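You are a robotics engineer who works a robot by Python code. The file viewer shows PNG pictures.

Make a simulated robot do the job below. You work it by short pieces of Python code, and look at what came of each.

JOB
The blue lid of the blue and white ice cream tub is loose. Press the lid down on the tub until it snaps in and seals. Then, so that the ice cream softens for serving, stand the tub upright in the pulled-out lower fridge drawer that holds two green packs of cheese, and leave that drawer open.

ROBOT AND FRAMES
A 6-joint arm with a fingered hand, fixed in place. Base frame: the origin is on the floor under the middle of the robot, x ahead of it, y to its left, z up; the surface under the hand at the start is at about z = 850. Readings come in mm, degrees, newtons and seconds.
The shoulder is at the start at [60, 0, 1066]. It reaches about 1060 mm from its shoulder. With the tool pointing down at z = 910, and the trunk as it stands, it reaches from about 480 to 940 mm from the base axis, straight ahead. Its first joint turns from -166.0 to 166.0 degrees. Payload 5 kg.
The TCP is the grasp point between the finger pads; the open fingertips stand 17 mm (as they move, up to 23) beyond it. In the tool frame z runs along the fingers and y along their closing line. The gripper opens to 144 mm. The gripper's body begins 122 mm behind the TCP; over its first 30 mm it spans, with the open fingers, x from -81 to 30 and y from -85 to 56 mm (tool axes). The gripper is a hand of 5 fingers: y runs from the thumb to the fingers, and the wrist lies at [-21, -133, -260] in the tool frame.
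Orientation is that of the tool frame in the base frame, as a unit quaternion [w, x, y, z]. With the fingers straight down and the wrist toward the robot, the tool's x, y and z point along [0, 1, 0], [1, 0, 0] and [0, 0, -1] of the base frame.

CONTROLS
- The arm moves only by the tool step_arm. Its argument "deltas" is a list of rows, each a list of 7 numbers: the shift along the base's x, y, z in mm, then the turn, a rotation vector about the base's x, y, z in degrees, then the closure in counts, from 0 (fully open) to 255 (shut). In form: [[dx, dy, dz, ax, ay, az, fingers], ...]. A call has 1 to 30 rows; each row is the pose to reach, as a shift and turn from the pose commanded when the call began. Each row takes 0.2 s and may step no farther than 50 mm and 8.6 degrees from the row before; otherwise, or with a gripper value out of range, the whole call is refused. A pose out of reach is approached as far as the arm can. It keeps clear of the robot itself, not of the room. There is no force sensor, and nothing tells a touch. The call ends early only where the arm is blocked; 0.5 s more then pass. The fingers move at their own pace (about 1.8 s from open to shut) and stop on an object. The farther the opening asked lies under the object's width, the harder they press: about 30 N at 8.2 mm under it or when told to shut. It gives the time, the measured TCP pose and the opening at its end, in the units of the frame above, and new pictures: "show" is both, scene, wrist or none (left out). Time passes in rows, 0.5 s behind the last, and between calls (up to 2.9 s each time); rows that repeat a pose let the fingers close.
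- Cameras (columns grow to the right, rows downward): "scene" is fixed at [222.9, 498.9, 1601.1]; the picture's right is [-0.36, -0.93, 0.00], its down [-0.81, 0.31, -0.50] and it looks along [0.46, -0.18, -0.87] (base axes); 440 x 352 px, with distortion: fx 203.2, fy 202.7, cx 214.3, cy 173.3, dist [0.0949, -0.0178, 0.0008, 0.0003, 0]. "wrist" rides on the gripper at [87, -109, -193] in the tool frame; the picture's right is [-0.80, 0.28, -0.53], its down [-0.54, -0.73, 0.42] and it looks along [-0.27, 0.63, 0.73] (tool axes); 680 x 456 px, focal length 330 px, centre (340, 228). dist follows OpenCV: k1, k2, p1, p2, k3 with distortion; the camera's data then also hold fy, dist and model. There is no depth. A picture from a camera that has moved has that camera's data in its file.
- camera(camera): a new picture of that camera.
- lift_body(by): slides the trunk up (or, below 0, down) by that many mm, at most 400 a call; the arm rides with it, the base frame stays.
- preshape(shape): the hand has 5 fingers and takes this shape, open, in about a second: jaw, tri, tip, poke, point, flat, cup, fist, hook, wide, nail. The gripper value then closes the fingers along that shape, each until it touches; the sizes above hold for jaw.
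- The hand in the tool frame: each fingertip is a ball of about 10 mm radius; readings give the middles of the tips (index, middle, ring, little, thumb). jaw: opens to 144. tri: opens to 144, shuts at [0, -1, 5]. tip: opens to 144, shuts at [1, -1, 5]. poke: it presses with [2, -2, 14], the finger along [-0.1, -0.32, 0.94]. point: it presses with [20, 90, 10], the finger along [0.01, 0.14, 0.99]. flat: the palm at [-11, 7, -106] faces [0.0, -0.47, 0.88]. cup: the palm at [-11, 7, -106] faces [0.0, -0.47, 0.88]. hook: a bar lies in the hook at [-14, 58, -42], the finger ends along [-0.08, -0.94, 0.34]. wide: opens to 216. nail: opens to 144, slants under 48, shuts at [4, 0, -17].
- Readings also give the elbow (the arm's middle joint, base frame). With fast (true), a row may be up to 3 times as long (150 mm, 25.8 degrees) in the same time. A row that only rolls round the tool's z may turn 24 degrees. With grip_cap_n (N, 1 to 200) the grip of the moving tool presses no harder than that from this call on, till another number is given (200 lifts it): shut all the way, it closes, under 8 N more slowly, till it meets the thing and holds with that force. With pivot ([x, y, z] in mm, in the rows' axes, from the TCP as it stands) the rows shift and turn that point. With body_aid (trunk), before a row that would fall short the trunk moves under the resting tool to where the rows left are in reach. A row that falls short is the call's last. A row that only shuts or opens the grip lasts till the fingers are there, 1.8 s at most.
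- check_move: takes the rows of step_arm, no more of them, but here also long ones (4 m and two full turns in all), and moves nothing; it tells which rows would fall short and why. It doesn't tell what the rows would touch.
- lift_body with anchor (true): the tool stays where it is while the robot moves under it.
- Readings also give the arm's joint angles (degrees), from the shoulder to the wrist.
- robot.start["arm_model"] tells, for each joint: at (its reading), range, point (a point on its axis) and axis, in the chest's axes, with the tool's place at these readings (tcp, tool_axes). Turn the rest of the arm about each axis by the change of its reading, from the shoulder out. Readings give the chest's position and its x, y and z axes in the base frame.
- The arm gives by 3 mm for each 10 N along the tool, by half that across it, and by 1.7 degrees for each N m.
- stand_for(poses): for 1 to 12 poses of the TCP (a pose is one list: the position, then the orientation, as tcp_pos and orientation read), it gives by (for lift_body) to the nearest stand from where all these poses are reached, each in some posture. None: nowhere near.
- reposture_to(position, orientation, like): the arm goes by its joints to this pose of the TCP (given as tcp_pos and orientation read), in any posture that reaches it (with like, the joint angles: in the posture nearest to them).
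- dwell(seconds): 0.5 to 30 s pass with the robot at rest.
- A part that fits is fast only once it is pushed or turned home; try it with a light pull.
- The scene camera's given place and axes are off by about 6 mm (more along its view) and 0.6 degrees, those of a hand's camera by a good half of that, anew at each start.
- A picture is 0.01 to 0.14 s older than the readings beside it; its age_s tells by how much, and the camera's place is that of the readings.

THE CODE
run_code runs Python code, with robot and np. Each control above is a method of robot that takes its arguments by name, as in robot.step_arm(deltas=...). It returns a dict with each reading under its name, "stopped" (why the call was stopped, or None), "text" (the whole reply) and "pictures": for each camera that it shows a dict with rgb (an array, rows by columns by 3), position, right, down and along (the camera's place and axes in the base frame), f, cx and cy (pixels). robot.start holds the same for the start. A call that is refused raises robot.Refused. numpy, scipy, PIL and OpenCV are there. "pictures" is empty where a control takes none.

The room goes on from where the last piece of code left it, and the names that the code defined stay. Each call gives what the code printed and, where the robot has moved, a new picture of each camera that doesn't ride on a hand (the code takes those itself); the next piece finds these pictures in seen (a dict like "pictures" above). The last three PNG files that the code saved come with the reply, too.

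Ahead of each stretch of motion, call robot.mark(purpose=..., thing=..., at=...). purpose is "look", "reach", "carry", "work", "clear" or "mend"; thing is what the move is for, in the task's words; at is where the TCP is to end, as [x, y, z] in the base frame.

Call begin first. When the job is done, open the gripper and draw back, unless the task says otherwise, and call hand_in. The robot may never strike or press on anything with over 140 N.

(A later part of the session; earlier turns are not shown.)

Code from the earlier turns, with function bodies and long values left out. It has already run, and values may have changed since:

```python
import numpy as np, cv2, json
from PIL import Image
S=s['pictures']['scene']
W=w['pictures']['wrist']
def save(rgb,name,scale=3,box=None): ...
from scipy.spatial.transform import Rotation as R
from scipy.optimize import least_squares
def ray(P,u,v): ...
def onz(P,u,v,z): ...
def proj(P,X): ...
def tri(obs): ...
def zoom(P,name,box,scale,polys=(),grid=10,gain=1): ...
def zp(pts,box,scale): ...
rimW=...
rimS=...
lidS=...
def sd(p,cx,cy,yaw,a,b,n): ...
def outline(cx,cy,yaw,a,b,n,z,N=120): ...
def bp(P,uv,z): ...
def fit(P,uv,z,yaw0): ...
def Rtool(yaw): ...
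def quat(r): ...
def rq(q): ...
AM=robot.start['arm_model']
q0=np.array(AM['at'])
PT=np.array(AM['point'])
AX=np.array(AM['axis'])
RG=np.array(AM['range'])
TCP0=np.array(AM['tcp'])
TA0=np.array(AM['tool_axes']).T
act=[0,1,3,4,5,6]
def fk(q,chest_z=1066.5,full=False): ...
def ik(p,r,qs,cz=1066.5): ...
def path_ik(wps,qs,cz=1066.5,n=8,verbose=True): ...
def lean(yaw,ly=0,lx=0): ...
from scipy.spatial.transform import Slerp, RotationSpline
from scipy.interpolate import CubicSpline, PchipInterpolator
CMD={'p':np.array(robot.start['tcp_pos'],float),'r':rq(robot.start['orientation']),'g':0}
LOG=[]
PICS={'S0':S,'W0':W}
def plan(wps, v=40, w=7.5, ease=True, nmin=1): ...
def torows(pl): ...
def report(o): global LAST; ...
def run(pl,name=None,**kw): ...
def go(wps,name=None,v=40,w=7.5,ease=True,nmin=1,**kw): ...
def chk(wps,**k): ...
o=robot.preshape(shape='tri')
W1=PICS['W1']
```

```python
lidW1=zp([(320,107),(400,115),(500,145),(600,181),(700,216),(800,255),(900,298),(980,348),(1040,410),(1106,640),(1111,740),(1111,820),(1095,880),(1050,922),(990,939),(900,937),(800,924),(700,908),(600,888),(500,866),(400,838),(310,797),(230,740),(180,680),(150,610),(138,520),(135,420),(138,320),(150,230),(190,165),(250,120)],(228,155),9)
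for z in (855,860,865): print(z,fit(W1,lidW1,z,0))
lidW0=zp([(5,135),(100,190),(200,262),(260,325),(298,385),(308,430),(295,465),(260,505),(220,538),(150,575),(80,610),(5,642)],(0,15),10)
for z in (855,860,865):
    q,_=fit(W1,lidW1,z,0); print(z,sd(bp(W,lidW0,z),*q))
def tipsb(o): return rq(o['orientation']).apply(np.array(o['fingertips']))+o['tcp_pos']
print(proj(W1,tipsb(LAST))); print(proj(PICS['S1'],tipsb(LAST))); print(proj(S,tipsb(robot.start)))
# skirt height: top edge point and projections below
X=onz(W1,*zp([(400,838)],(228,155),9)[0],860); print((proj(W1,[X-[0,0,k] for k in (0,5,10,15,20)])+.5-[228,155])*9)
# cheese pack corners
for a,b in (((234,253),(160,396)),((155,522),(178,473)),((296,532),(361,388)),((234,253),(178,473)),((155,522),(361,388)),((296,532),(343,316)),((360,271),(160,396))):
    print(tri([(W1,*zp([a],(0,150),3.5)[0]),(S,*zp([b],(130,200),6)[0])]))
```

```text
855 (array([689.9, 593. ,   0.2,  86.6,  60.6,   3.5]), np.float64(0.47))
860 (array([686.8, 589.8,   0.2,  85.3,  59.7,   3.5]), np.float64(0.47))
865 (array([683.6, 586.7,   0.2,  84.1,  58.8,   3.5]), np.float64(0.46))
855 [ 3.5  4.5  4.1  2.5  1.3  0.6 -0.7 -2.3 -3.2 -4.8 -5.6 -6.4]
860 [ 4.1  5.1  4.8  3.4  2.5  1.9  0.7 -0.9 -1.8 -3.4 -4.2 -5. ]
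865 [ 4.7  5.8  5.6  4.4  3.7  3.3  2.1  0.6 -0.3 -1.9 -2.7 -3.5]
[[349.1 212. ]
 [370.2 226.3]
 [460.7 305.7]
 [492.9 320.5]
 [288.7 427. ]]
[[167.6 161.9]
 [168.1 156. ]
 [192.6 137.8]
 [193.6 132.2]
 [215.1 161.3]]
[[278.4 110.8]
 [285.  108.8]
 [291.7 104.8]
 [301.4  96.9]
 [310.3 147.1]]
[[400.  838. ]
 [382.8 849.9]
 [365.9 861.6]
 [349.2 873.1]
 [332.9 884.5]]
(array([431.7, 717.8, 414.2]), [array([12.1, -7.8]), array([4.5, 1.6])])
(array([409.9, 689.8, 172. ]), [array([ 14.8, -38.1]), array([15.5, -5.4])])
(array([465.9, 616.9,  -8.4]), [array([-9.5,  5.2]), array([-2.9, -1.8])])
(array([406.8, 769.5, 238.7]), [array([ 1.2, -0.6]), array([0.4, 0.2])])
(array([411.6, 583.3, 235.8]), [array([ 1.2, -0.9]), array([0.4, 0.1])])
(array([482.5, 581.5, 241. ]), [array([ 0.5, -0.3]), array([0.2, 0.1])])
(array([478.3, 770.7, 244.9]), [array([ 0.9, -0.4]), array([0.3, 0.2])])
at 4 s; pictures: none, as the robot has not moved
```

```python
go([([672,565,955],lean(86,-7,-1),12),([686,589,905],lean(90,-7,-1),16)],'2')
save(PICS['W2']['rgb'],'w.png',2)
```

```text
t 5.9 stopped None tcp [686.6, 588.0, 901.5] err [ 0.6 -1.  -3.5] rot err [0.  0.1 0.4] w 134.3 q [-36.2, 73.4, 0.0, 17.3, 8.8, 74.6, -84.6] chest [1.8, 2.6, 1066.4]
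 tips tool [[12.0, 73.2, 6.8], [-12.7, 77.3, 6.3], [-36.0, -11.0, -78.9], [-51.5, -12.1, -86.9], [0.5, -78.5, 4.3]]
 tips base [[675.0, 661.3, 894.6], [699.4, 665.5, 898.1], [713.0, 575.7, 983.9], [727.4, 574.6, 993.7], [687.2, 509.6, 895.8]]
at 6 s; pictures: scene, w.png
```

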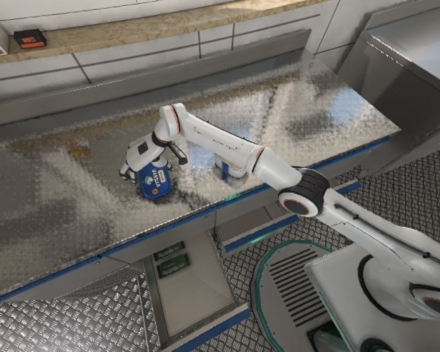

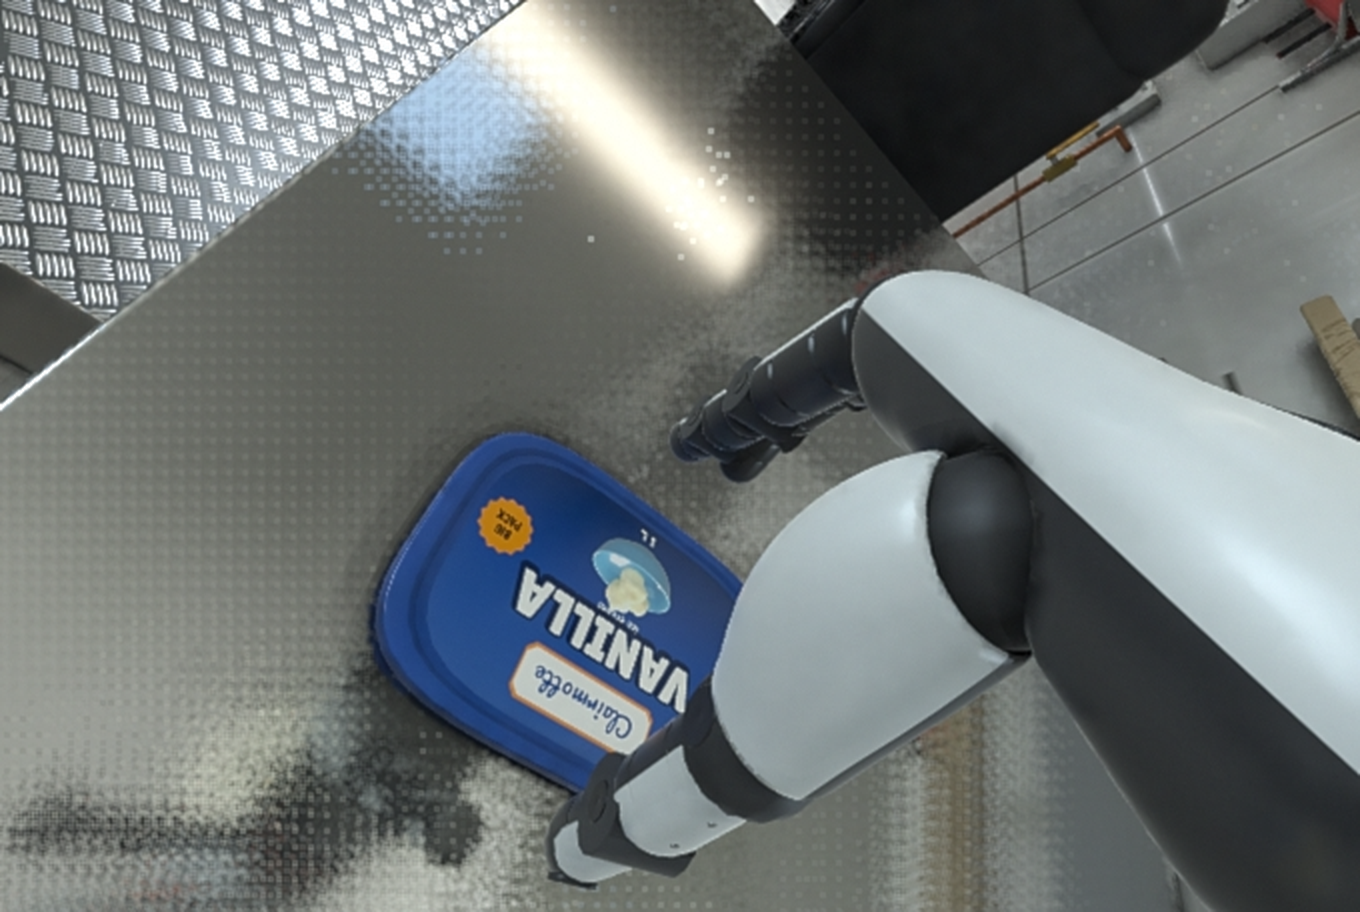

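```python
W2=PICS['W2']
def rect(P,cx,cy,z,half=(110,80),res=4,yaw=0):
    xs=np.arange(-half[0],half[0],1/res); ys=np.arange(half[1],-half[1],-1/res)
    X,Y=np.meshgrid(xs,ys); c,s=np.cos(np.radians(yaw)),np.sin(np.radians(yaw))
    uv=proj(P,np.stack([cx+c*X.ravel()-s*Y.ravel(),cy+s*X.ravel()+c*Y.ravel(),np.full(X.size,z)],1)).astype(np.float32)
    return cv2.remap(np.asarray(P['rgb']).astype(np.uint8),uv[:,0].reshape(X.shape),uv[:,1].reshape(X.shape),cv2.INTER_CUBIC),uv.reshape(*X.shape,2)
A,uvA=rect(W1,687,590,860); B,uvB=rect(W2,687,590,860); C,uvC=rect(W,687,590,860); D,uvD=rect(S,687,590,860)
Image.fromarray(np.vstack([np.hstack([A,B]),np.hstack([C,D])])).save('a.png')
zoom(W2,'b.png',(180,205,380,405),6,gain=1.3)
ga=cv2.cvtColor(A,cv2.COLOR_RGB2GRAY).astype(np.float32); gb=cv2.cvtColor(B,cv2.COLOR_RGB2GRAY).astype(np.float32)
M12=[]
for (x,y) in [(220,240),(440,220),(320,320),(400,320),(480,330),(360,430),(440,430),(500,430),(440,160)]:
    t=ga[y-40:y+40,x-40:x+40]; r=cv2.matchTemplate(gb[y-70:y+70,x-70:x+70],t,cv2.TM_CCOEFF_NORMED); _,m,_,l=cv2.minMaxLoc(r)
    X,e=tri([(W1,*uvA[y,x]),(W2,*uvB[y+l[1]-30,x+l[0]-30])]); print((x,y),round(m,2),(np.array(l)-30)/4,X,e)
    if m>.85: M12.append((uvA[y,x],uvB[y+l[1]-30,x+l[0]-30]))
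```

```text
(220, 240) 0.97 [1.5 0.5] [635.  613.8 853.7] [array([0. , 0.4]), array([ 0.1, -0.6])]
(440, 220) 0.99 [1.5 0.5] [692.5 620.3 851.6] [array([0.1, 0.4]), array([-0. , -0.7])]
(320, 320) 0.97 [1.5 0.5] [660.2 592.8 854.6] [array([0.2, 0.4]), array([-0. , -0.8])]
(400, 320) 0.95 [1.5 0.5] [680.3 592.5 855.1] [array([0.2, 0.4]), array([-0.2, -0.8])]
(480, 330) 0.95 [1.5 0.2] [700.4 589.8 855.7] [array([0.3, 0.3]), array([-0.3, -0.7])]
(360, 430) 0.96 [1.8 0.2] [670.1 564.4 855.6] [array([0.3, 0.4]), array([-0.3, -0.9])]
(440, 430) 0.96 [1.8 0.2] [689.7 563.9 856.7] [array([0.4, 0.4]), array([-0.5, -0.9])]
(500, 430) 0.94 [1.5 0.2] [703.7 563.1 858.5] [array([0.4, 0.3]), array([-0.6, -0.7])]
(440, 160) 0.92 [1.2 0.5] [692.7 636.2 851. ] [array([0. , 0.3]), array([ 0.1, -0.5])]
at 6 s; pictures: a.png, b.png
```

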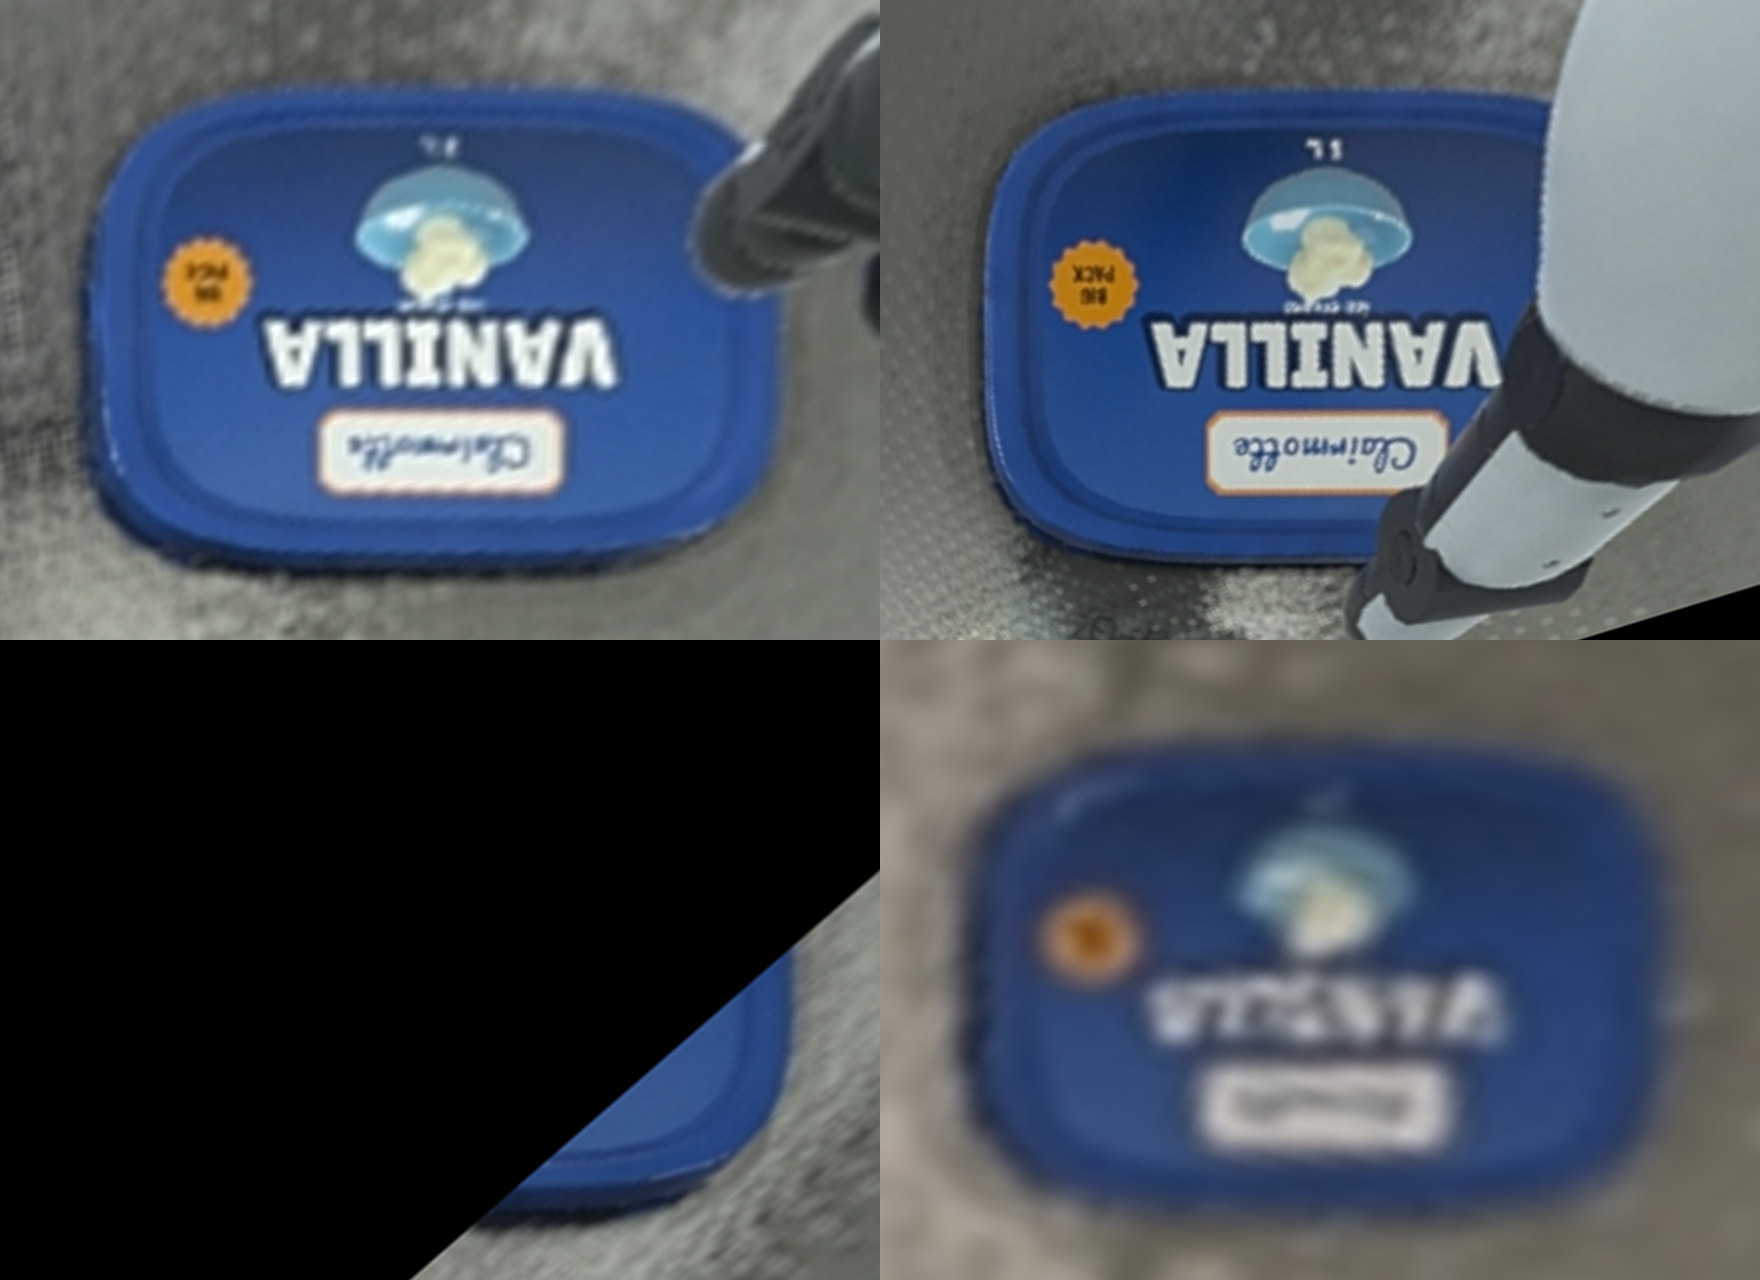

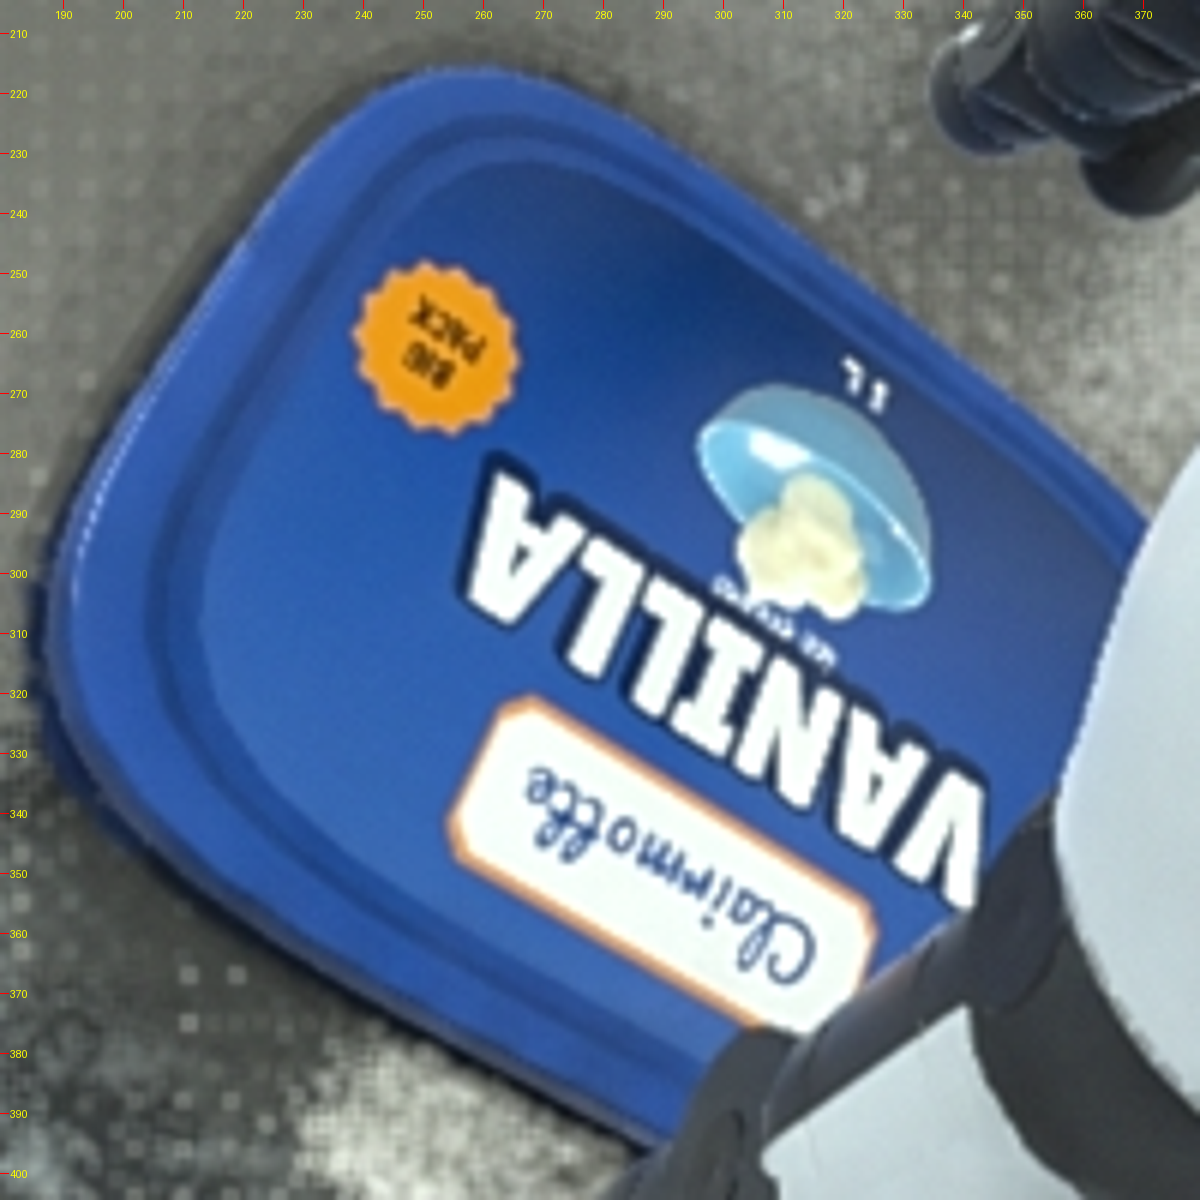

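```python
lidW2=zp([(1140,510),(1060,432),(960,350),(860,275),(760,198),(660,130),(570,85),(490,67),(420,72),(350,112),(285,185),(215,283),(150,385),(100,480),(76,560),(72,640),(88,710),(135,790),(215,872),(310,940),(420,1005),(540,1073),(660,1135)],(180,205),6)
print([fit(W2,lidW2,z,0) for z in (855,860)])
# counter edge: bright line picked automatically
def edgepts(P,ys,x=503,rad=7,mode='bright'):
    g=cv2.GaussianBlur(cv2.cvtColor(np.asarray(P['rgb']).astype(np.uint8),cv2.COLOR_RGB2GRAY).astype(np.float32),(0,0),.7)
    out=[]
    for y in ys:
        xs=np.arange(x-rad,x+rad,.2); prof=0
        for dy in np.arange(-15,15,1.):
            uv=proj(P,np.stack([xs,np.full(len(xs),y+dy),np.full(len(xs),850)],1)).astype(np.float32)
            prof=prof+cv2.remap(g,uv[None,:,0],uv[None,:,1],cv2.INTER_LINEAR)[0]
        k=np.argmax(prof); out.append(proj(P,[xs[k],y,850])[0]); print(y,round(xs[k],1),end='; ')
    print(); return np.array(out)
eW0=edgepts(W,[340,300,260,220]); eW1=edgepts(W1,[330,400,470,540,610,680,800],x=501); eS=edgepts(S,[420,480,540,600],x=497); eW2=edgepts(W2,[590,620,650],x=501)
ims=[rect(P,500,550,850,half=(30,450),res=2)[0] for P in (W,W1,W2,S)]
Image.fromarray(np.hstack(ims)).rotate(90,expand=True).save('a.png')
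```

```text
[(array([689.4, 592.4,   0.2,  85.2,  60.2,   3.8]), np.float64(0.14)), (array([686.9, 589.9,   0.2,  83.3,  58.9,   3.8]), np.float64(0.13))]
340 504.0; 300 505.6; 260 506.8; 220 508.6; 
330 503.0; 400 501.0; 470 498.4; 540 495.8; 610 494.0; 680 500.6; 800 494.0; 
420 503.8; 480 503.8; 540 500.0; 600 497.4; 
590 495.8; 620 494.4; 650 494.0;
at 6 s; pictures: a.png
```

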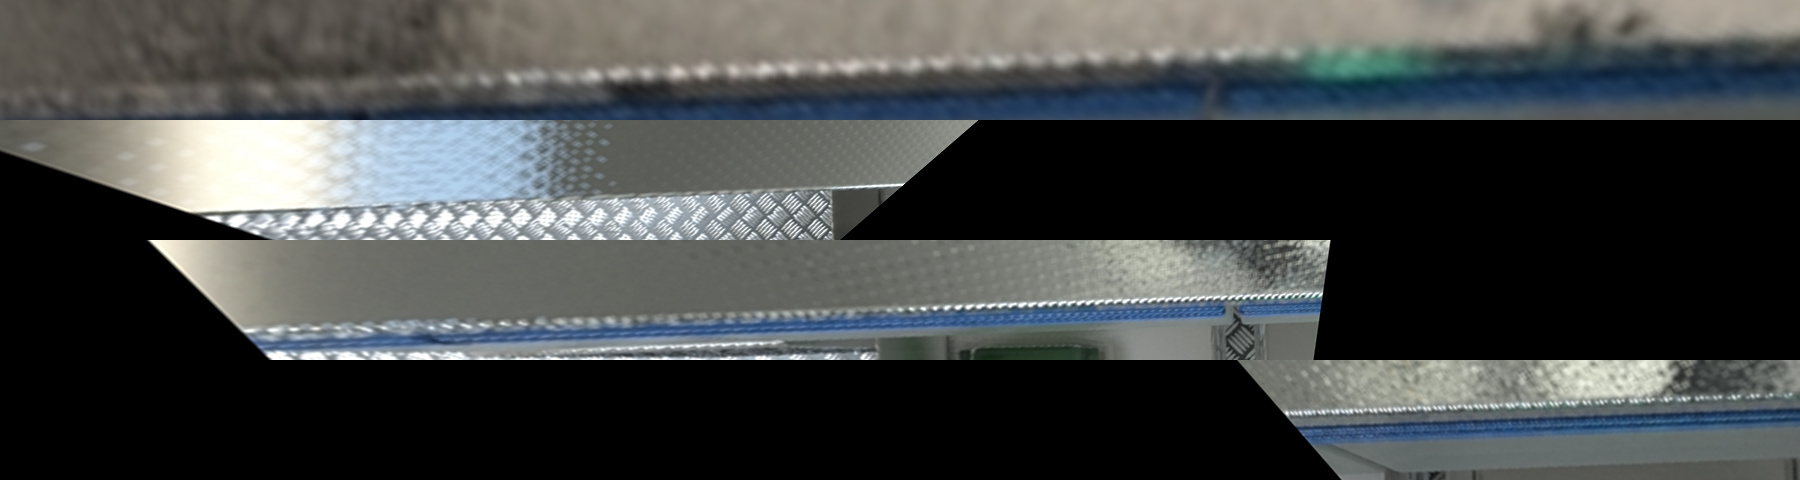

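```python
PICS['W0']['read']=robot.start; PICS['S0']['read']=robot.start
eW1=eW1[:4]; eW2=eW2[:2]; eS=eS[2:]
def corr(P,c,pn=None):
    Q=dict(P)
    if 'dist' in P: Rm=R.from_rotvec(np.radians(c[3:])); dp=np.array(c[:3])
    else:
        r=rq(P['read']['orientation']); Rm=R.from_rotvec(np.radians(r.apply(c[3:]))); dp=r.apply(c[:3])
    Q['position']=P['position']+dp
    if pn is not None:
        Rn=R.from_rotvec(np.radians(pn[3:])); t=np.array(P['read']['tcp_pos']); Q['position']=Rn.apply(Q['position']-t)+t+pn[:3]; Rm=Rn*Rm
    for k in('right','down','along'): Q[k]=Rm.apply(P[k])
    Q['cx']=P['cx']-.5*('dist' not in P); Q['cy']=P['cy']-.5*('dist' not in P)
    return Q
def ba(v,show=False):
    cw,cs=v[:6],v[6:12]; pn=v[12:30].reshape(3,6); zc,zl,zlab,zr=v[30:34]; L=v[34:40]; T=v[40:46]; e0,e1=v[46:48]
    Q0,Q1,Q2=[corr(PICS[k],cw,pn[i]) for i,k in enumerate(('W0','W1','W2'))]; QS=corr(S,cs)
    r={}
    r['prior']=np.r_[cw[:3]/2.2,cw[3:]/.25,cs[:3]/4.5,cs[3:]/.4,(pn[:,:3]/.4).ravel(),(pn[:,3:]/.08).ravel(),(zc-850)/3,(zl-zc-9)/2,(zlab-zl+1.5)/1.5]
    r['lid0']=sd(bp(Q0,lidW0,zl),*L)/1.5; r['lid1']=sd(bp(Q1,lidW1,zl),*L)/1.2; r['lid2']=sd(bp(Q2,lidW2,zl),*L)/.7
    r['lidS']=(sd(bp(QS,lidS,zl-3),*L)-2.5)/2.5
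    r['rim0']=sd(bp(Q0,rimW,zr),*T)/1; r['rimS']=sd(bp(QS,rimS,zr),*T)/2.5
    r['lab']=np.concatenate([(onz(Q1,*a,zlab)-onz(Q2,*b,zlab))[:2] for a,b in M12])/.4
    r['edge']=np.concatenate([(lambda p:(p[:,0]-e0-e1*(p[:,1]-400)/100))(bp(Q,e,zc))/s for Q,e,s in((Q0,eW0,.7),(Q1,eW1,.7),(Q2,eW2,.7),(QS,eS,1.5))])
    if show:
        for k in r: print(k,r[k])
    return np.concatenate(list(r.values()))
v0=np.r_[np.zeros(30),850,859,858,928,687,590,0,84,59,3.8,650,258,30,83,57,4,501,-3.6]
sol=least_squares(ba,v0); v=sol.x; sdv=np.sqrt(np.diag(np.linalg.inv(sol.jac.T@sol.jac))); ba(v,True)
np.set_printoptions(precision=2)
for n,a,b in(('cw',0,6),('cs',6,12),('z',30,34),('lid',34,40),('tub',40,46),('edge',46,48)): print(n,v[a:b],'+-',sdv[a:b])
np.set_printoptions(precision=1)
```

```text
prior [ 0.4 -0.   0.4 -0.  -1.2  0.4 -0.5  0.4  1.4 -0.2  0.   0.9 -0.   0.  -0.3  0.3  0.3  0.1 -0.2 -0.3  0.1 -0.2  0.2 -0.1  0.1 -0.3  0.1 -0.   0.  -0.2 -0.3
 -0.4  0.8]
lid0 [-0.6  0.1  0.2 -0.3  0.   0.5  0.5  0.3  0.3 -0.3 -0.6 -1. ]
lid1 [ 0.1  0.5  0.1 -0.1  0.1 -0.1 -0.1 -0.4 -0.9  0.1 -0.3 -0.   0.2 -0.1 -0.2 -0.3  0.1  0.7  0.8  0.8  0.9  0.5 -0.  -0.3 -0.6 -0.6  0.2  0.8  0.9 -0.6 -0.5]
lid2 [-0.2 -0.   0.3 -0.1  0.3  0.5  0.4 -0.2  0.  -0.2 -0.2  0.  -0.3 -0.3 -0.4 -0.1  0.3  0.2  0.1 -0.3 -0.6 -0.3 -0.6]
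lidS [ 0.   0.3 -0.4 -0.4 -0.3  0.4  1.2  1.   0.9  0.5 -0.1 -0.5 -0.4 -0.5 -0.1  0.6  0.9  0.7]
rim0 [ 0.3  0.7  0.2  0.1 -0.1 -0.2  0.1  0.2  0.4 -0.5 -0.3  0.4  0.5 -0.3 -0.4  0.3  0.3  0.3  0.3  0.5 -0.  -0.7 -0.5 -0.   0.1 -0.1  0.1]
rimS [-0.6  0.4  0.1  0.3 -0.2 -1.3 -0.5  0.1 -0.5 -0.7 -0.5  0.4  1.1  1.  -0.5 -1.1 -0.5 -0.7]
lab [ 0.3  0.1 -0.1  0.1  0.2  0.4  0.1  0.4  0.  -0.2 -0.3  0.1 -0.4  0.1  0.1  0.1  0.5 -0.1]
edge [-0.6 -0.1 -0.2  0.6 -0.1  0.3 -0.2 -0.7  0.4 -0.2  1.2  0.3]
cw [ 0.89 -0.09  0.93 -0.   -0.3   0.1 ] +- [1.4  1.26 1.76 0.15 0.13 0.19]
cs [-2.41  1.73  6.47 -0.07  0.01  0.37] +- [3.05 3.61 3.5  0.22 0.24 0.23]
z [849.16 857.32 857.02 934.63] +- [2.06 2.18 2.36 3.57]
lid [690.79 590.36   0.04  86.23  59.59   3.72] +- [1.67 1.57 0.36 0.53 0.42 0.08]
tub [644.78 254.79  30.09  81.27  56.1    4.01] +- [2.43 1.21 0.48 0.83 0.59 0.16]
edge [502.35  -3.01] +- [0.95 0.39]
at 6 s; pictures: none, as the robot has not moved
```

```python
go([([688,593,872],lean(89.8,-6.8,-0.8),16)],'3',v=15)
zoom(PICS['W3'],'a.png',(170,170,430,456),4,grid=20,gain=1.3)
```

```text
t 7.1 stopped None tcp [686.2, 593.6, 871.3] err [-1.8  0.6 -0.7] rot err [-0.1  0.1  0. ] w 134.3 q [-36.4, 76.3, 0.0, 16.2, 9.7, 72.4, -84.1] chest [1.9, 2.7, 1066.0]
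 tips tool [[12.0, 73.2, 6.8], [-12.7, 77.3, 6.3], [-36.0, -11.0, -78.9], [-51.5, -12.1, -86.9], [0.5, -78.5, 4.3]]
 tips base [[675.3, 666.9, 864.1], [699.8, 670.9, 867.5], [712.8, 581.5, 953.7], [727.2, 580.2, 963.4], [685.9, 515.2, 866.0]]
at 7 s; pictures: scene, a.png
```

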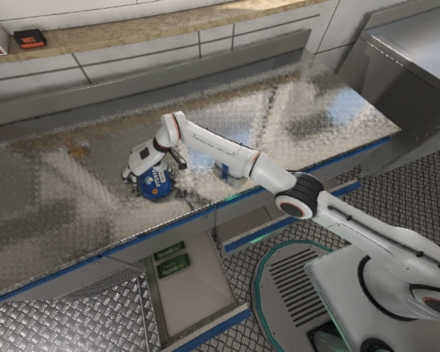

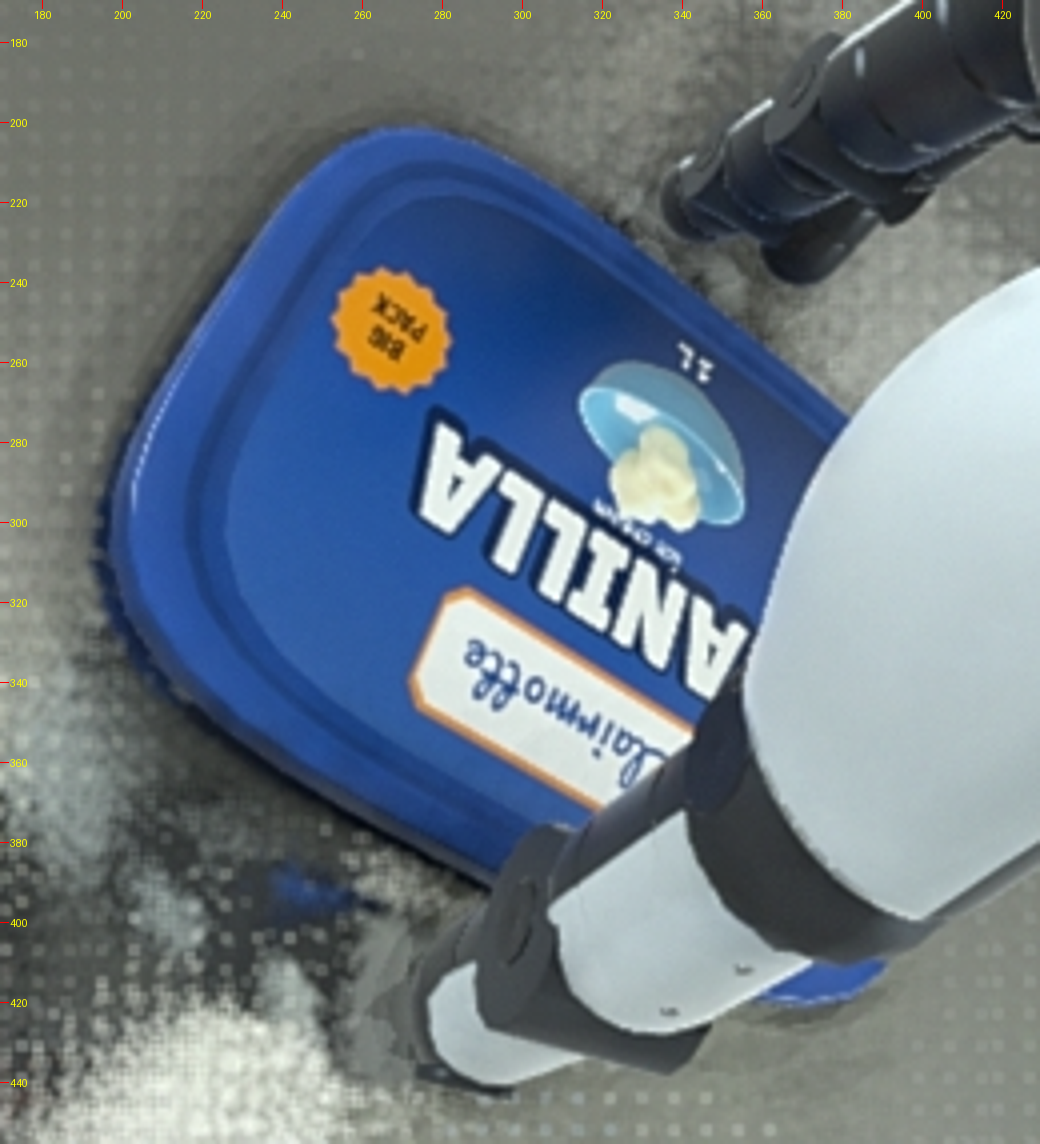

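```python
go([([688,593,865],lean(89.8,-6.8,-0.8),16)],'4',v=5,ease=False)
zoom(PICS['W4'],'a.png',(170,170,430,456),4,grid=20,gain=1.3)
```

```text
t 7.9 stopped None tcp [686.0, 593.6, 864.5] err [-2.   0.6 -0.5] rot err [ 0.1 -0.1 -0.1] w 134.3 q [-36.5, 75.4, 0.0, 18.9, 11.0, 70.3, -84.4] chest [1.7, 2.5, 1066.1]
 tips tool [[11.4, 76.1, 5.6], [-12.7, 77.3, 6.3], [-36.0, -11.0, -78.9], [-51.5, -12.1, -86.9], [0.5, -78.5, 4.3]]
 tips base [[675.7, 669.9, 858.8], [699.8, 670.9, 861.0], [712.2, 581.1, 947.0], [726.7, 579.8, 956.7], [685.6, 515.2, 858.9]]
at 8 s; pictures: scene, a.png
```

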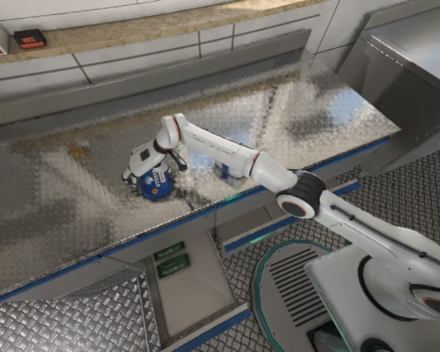

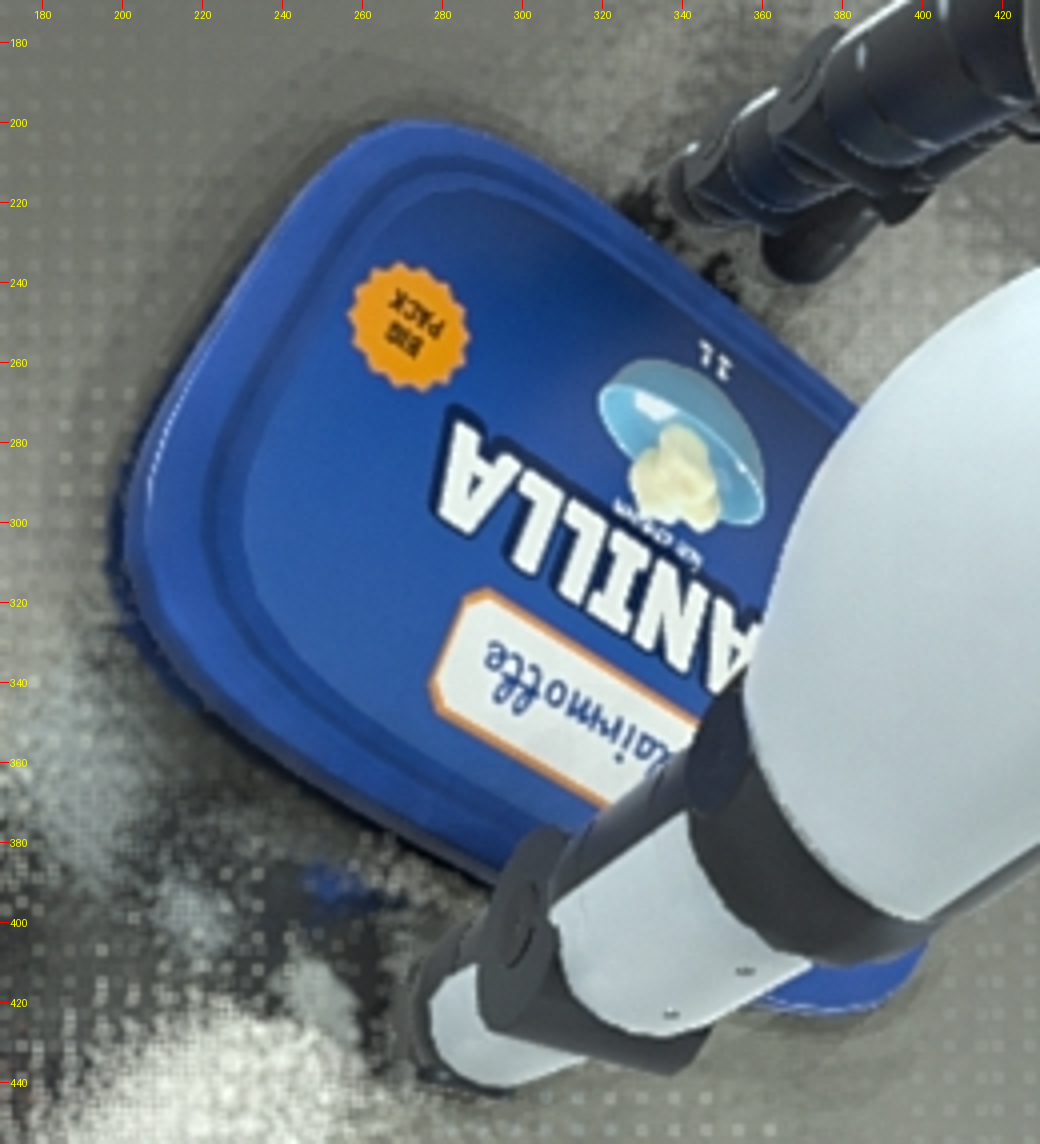

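```python
r_=CMD['r']
run([(np.array([688,593,866.]),r_,36),(np.array([688,593,866.8]),r_,58),(np.array([688,593,866.8]),r_,58)],'5',grip_cap_n=12)
zoom(PICS['W5'],'a.png',(170,170,430,456),4,grid=20,gain=1.3)
```

```text
t 9.1 stopped None tcp [685.5, 594.0, 867.8] err [-2.5  1.   1. ] rot err [-0.1  0.  -0.1] w 117.3 q [-36.5, 76.0, 0.0, 16.7, 9.7, 72.1, -84.0] chest [2.6, 2.3, 1060.7]
 tips tool [[12.9, 68.2, 5.7], [-13.1, 67.3, 4.7], [-35.7, -9.0, -82.0], [-50.8, -10.6, -91.9], [-0.3, -67.8, 4.9]]
 tips base [[673.7, 662.3, 861.5], [699.4, 661.3, 865.5], [711.2, 583.8, 953.3], [725.1, 582.0, 964.9], [686.0, 526.3, 862.1]]
at 9 s; pictures: scene, a.png
```

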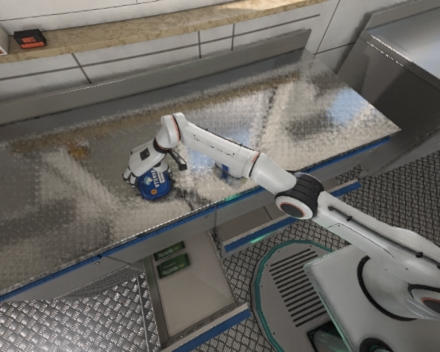

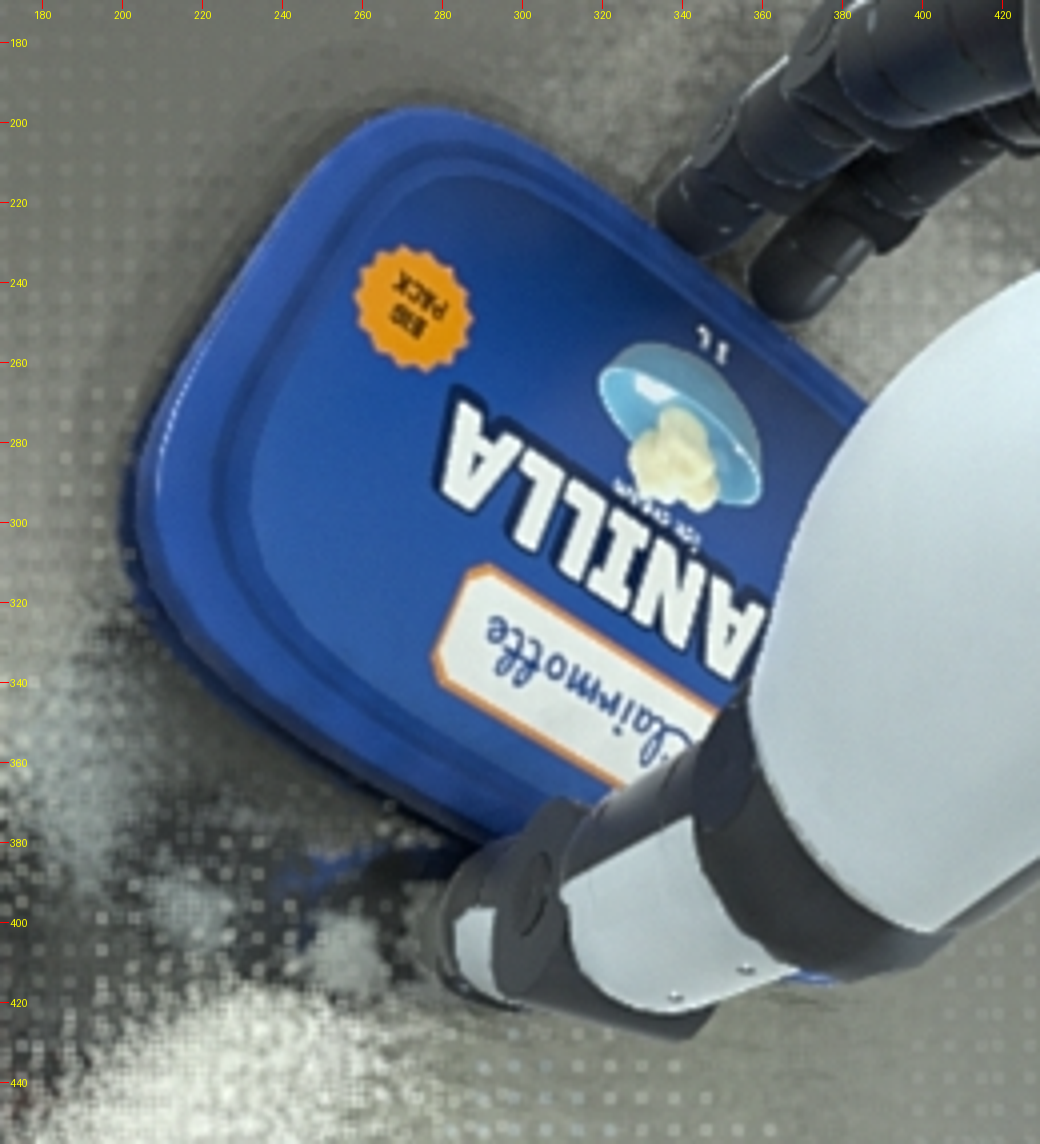

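```python
robot.mark(purpose='carry',thing='blue lid',at=[645,255,945])
r_=CMD['r']
run([(np.array(p,float),r_,58) for p in ([688,593,870],[687,592,877],[684,590,887],[680,586,897])],'6')
zoom(PICS['W6'],'a.png',(170,170,430,456),4,grid=20,gain=1.3)
zoom(PICS['S6'],'b.png',(110,110,230,210),8)
```

```text
t 11.1 stopped None tcp [677.4, 586.2, 896.5] err [-2.6  0.2 -0.5] rot err [0. 0. 0.] w 107.9 q [-36.5, 66.7, 0.0, 29.7, 12.3, 68.2, -84.9] chest [2.0, 1.1, 1060.7]
 tips tool [[11.9, 62.3, 5.6], [-12.9, 62.1, 5.9], [-36.3, -10.1, -81.7], [-51.1, -11.3, -90.3], [0.3, -63.0, 4.9]]
 tips base [[666.4, 648.6, 890.4], [691.1, 648.3, 893.0], [703.8, 574.8, 981.8], [717.5, 573.4, 992.0], [677.5, 523.3, 890.7]]
at 11 s; pictures: scene, a.png, b.png
```

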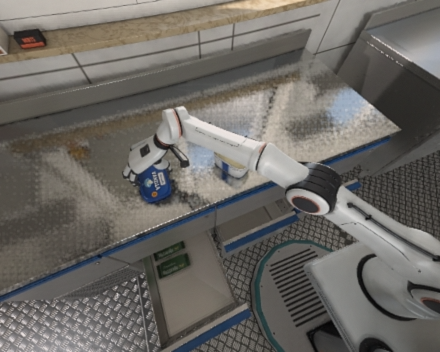

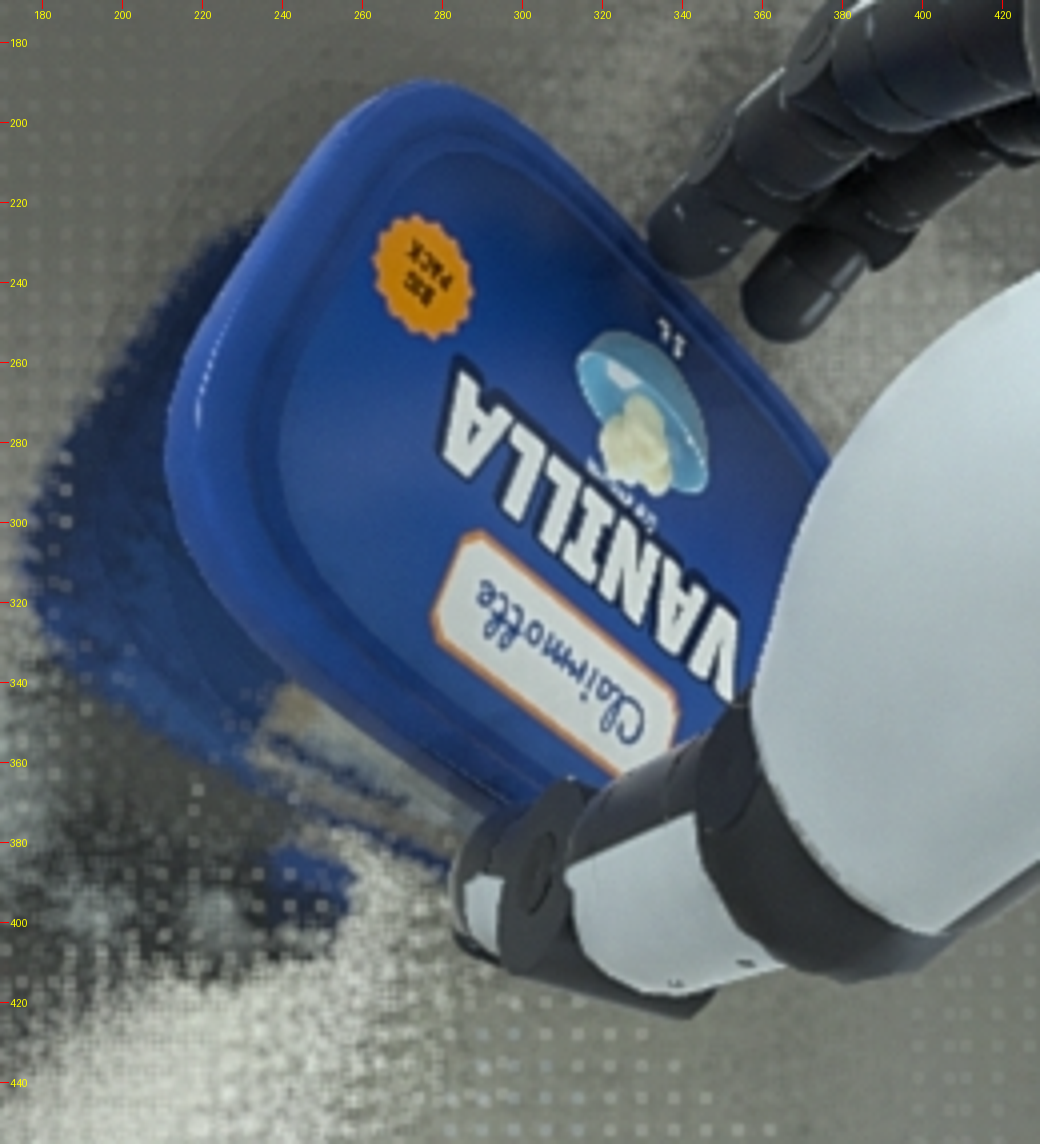

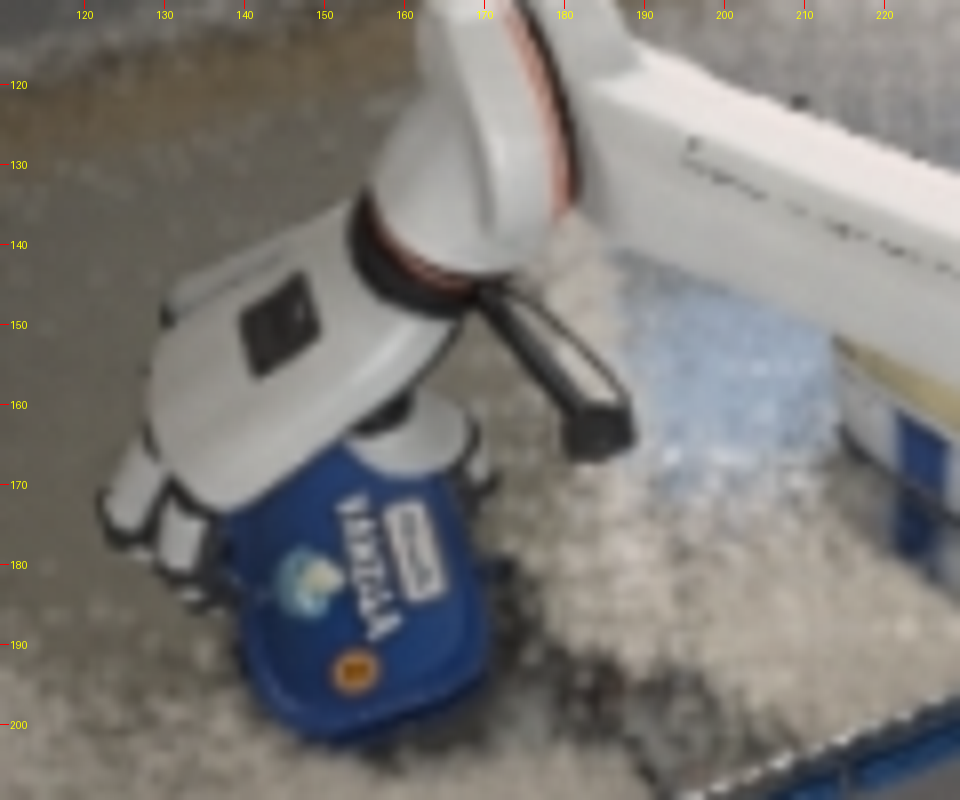

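```python
CW=v[:6].copy(); CS=v[6:12].copy()
def cam(k): P=PICS[k]; return corr(P,CS if 'dist' in P else CW)
# lid template (lid frame, label plane), from W2
RES=3; HALF=(95,70)
Q2=corr(PICS['W2'],CW,v[24:30]); TPL,_=rect(Q2,v[34],v[35],v[32],half=HALF,res=RES,yaw=v[36])
Q1=corr(PICS['W1'],CW,v[18:24]); TPL1,_=rect(Q1,v[34],v[35],v[32],half=HALF,res=RES,yaw=v[36])
xs=np.arange(-HALF[0],HALF[0],1/RES); ys=np.arange(HALF[1],-HALF[1],-1/RES); GX,GY=np.meshgrid(xs,ys)
def warp(Q,p,r):
    uv=proj(Q,r.apply(np.stack([GX.ravel(),GY.ravel(),np.zeros(GX.size)],1))+p).astype(np.float32).reshape(*GX.shape,2)
    return cv2.remap(np.asarray(Q['rgb']).astype(np.uint8),uv[...,0],uv[...,1],cv2.INTER_CUBIC),uv
def l2(x,y): return [x/RES-HALF[0],HALF[1]-y/RES,0]
FE=[(-58,10),(-35,-6),(-20,-8),(-5,-8),(10,-8),(25,-8),(-10,22),(10,22),(0,14),(0,42),(-22,-32),(-8,-33),(6,-32)]
def lidpose(Q,p,r,it=3,srch=8,verb=True,fe=None,tpl=None):
    g0=cv2.cvtColor(TPL if tpl is None else tpl,cv2.COLOR_RGB2GRAY).astype(np.float32)
    for k in range(it):
        im,uv=warp(Q,p,r); g=cv2.cvtColor(im,cv2.COLOR_RGB2GRAY).astype(np.float32); O=[];U=[]; h=10*RES; s=srch*RES if k==0 else 3*RES
        for fx,fy in (fe or FE):
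            x=int((fx+HALF[0])*RES); y=int((HALF[1]-fy)*RES)
            c=cv2.matchTemplate(g[y-h-s:y+h+s,x-h-s:x+h+s],g0[y-h:y+h,x-h:x+h],cv2.TM_CCOEFF_NORMED); _,m,_,l=cv2.minMaxLoc(c)
            if m<(.65 if k==0 else .8) or min(l)==0 or max(l)==2*s: continue
            i,j=l; dx=.5*(c[j,i-1]-c[j,i+1])/(c[j,i-1]-2*m+c[j,i+1]); dy=.5*(c[j-1,i]-c[j+1,i])/(c[j-1,i]-2*m+c[j+1,i])
            O.append(l2(x,y)); U.append(proj(Q,r.apply(l2(x+i-s+dx,y+j-s+dy))+p)[0])
        O=np.array(O);U=np.array(U)
        s_=least_squares(lambda w:(proj(Q,(R.from_rotvec(w[3:])*r).apply(O)+p+w[:3])-U).ravel(),np.zeros(6),loss='soft_l1',f_scale=.3)
        p=p+s_.x[:3]; r=R.from_rotvec(s_.x[3:])*r
    if verb: print('lid',p,'rpy',r.as_euler('xyz',degrees=True),'n',len(O),'rms',round(np.std(s_.fun),2))
    return p,r
LP={}
for k in ('W3','W4','W5'): LP[k]=lidpose(cam(k),np.array([690.8,590.4+3*(k=='W5'),857]),R.identity())
# start value for W6 from hand-picked points
def pnp(Q,O,U,p,r):
    s_=least_squares(lambda w:(proj(Q,(R.from_rotvec(w[3:])*r).apply(O)+p+w[:3])-U).ravel(),np.zeros(6)); return p+s_.x[:3],R.from_rotvec(s_.x[3:])*r
p5,r5=LP['W5']; a5=zp([(413,307),(714,345),(487,565),(432,662),(460,403),(662,458)],(170,170),4); O=np.array([r5.inv().apply(onz(cam('W5'),*u,p5[2])-p5) for u in a5]); O[:,2]=0
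p,r=pnp(cam('W6'),O,zp([(423,277),(672,338),(481,531),(431,620),(459,372),(637,443)],(170,170),4),p5+[-8,-8,15],r5)
LP['W6']=p,r=lidpose(cam('W6'),p,r)
ol=r.apply(outline(0,0,0,86.2,59.6,3.72,-8,16))+p; print(ol.round(0).tolist())
for k in ('W5','W6'):
    p,r=LP[k]; print(k,'tips in lid frame',r.inv().apply(tipsb(PICS[k]['read'])-p).round(1).tolist())
Image.fromarray(np.hstack([TPL,warp(cam('W6'),p,r)[0]])).save('a.png')
```

```text
lid [689.9 591.9 857.7] rpy [-0.  -0.2 -0.2] n 13 rms 0.05
lid [691.3 591.5 858.3] rpy [-0.1 -0.3 -0.3] n 11 rms 0.02
lid [691.5 596.2 855.6] rpy [-0.1 -0.2 -0.3] n 13 rms 0.04
lid [680.3 595.4 874.4] rpy [-3.7 10.6 -1.3] n 13 rms 0.02
[[764.0, 593.0, 851.0], [761.0, 627.0, 849.0], [735.0, 650.0, 853.0], [704.0, 654.0, 858.0], [679.0, 654.0, 863.0], [655.0, 655.0, 867.0], [624.0, 652.0, 873.0], [598.0, 631.0, 880.0], [594.0, 597.0, 882.0], [597.0, 562.0, 884.0], [623.0, 540.0, 880.0], [654.0, 536.0, 875.0], [678.0, 535.0, 870.0], [702.0, 535.0, 866.0], [733.0, 538.0, 860.0], [760.0, 559.0, 853.0]]
W5 tips in lid frame [[-18.2, 66.1, 6.1], [7.6, 65.1, 10.0], [20.2, -12.4, 97.7], [34.1, -14.2, 109.2], [-5.0, -69.9, 6.5]]
W6 tips in lid frame [[-17.7, 52.0, 16.3], [6.0, 51.7, 23.4], [3.7, -27.1, 108.4], [15.3, -29.0, 120.9], [-4.2, -73.0, 11.1]]
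at 11 s; pictures: a.png
```

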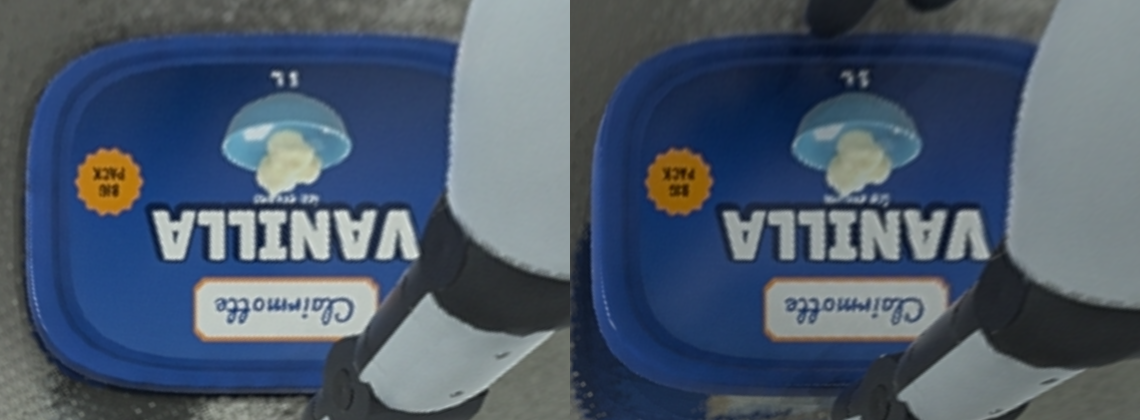

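```python
def snap(name):
    for k,c in (('W','wrist'),('S','scene')):
        o=robot.camera(camera=c); P=o['pictures'][c]; P['read']=o if 'tcp_pos' in o else LAST; PICS[k+name]=P
    print(o['text'])
snap('7')
zoom(PICS['W7'],'a.png',(170,170,430,456),4,grid=20,gain=1.3)
zoom(PICS['S7'],'b.png',(110,110,230,210),8)
```

```text
taken
at 11 s; pictures: a.png, b.png
```

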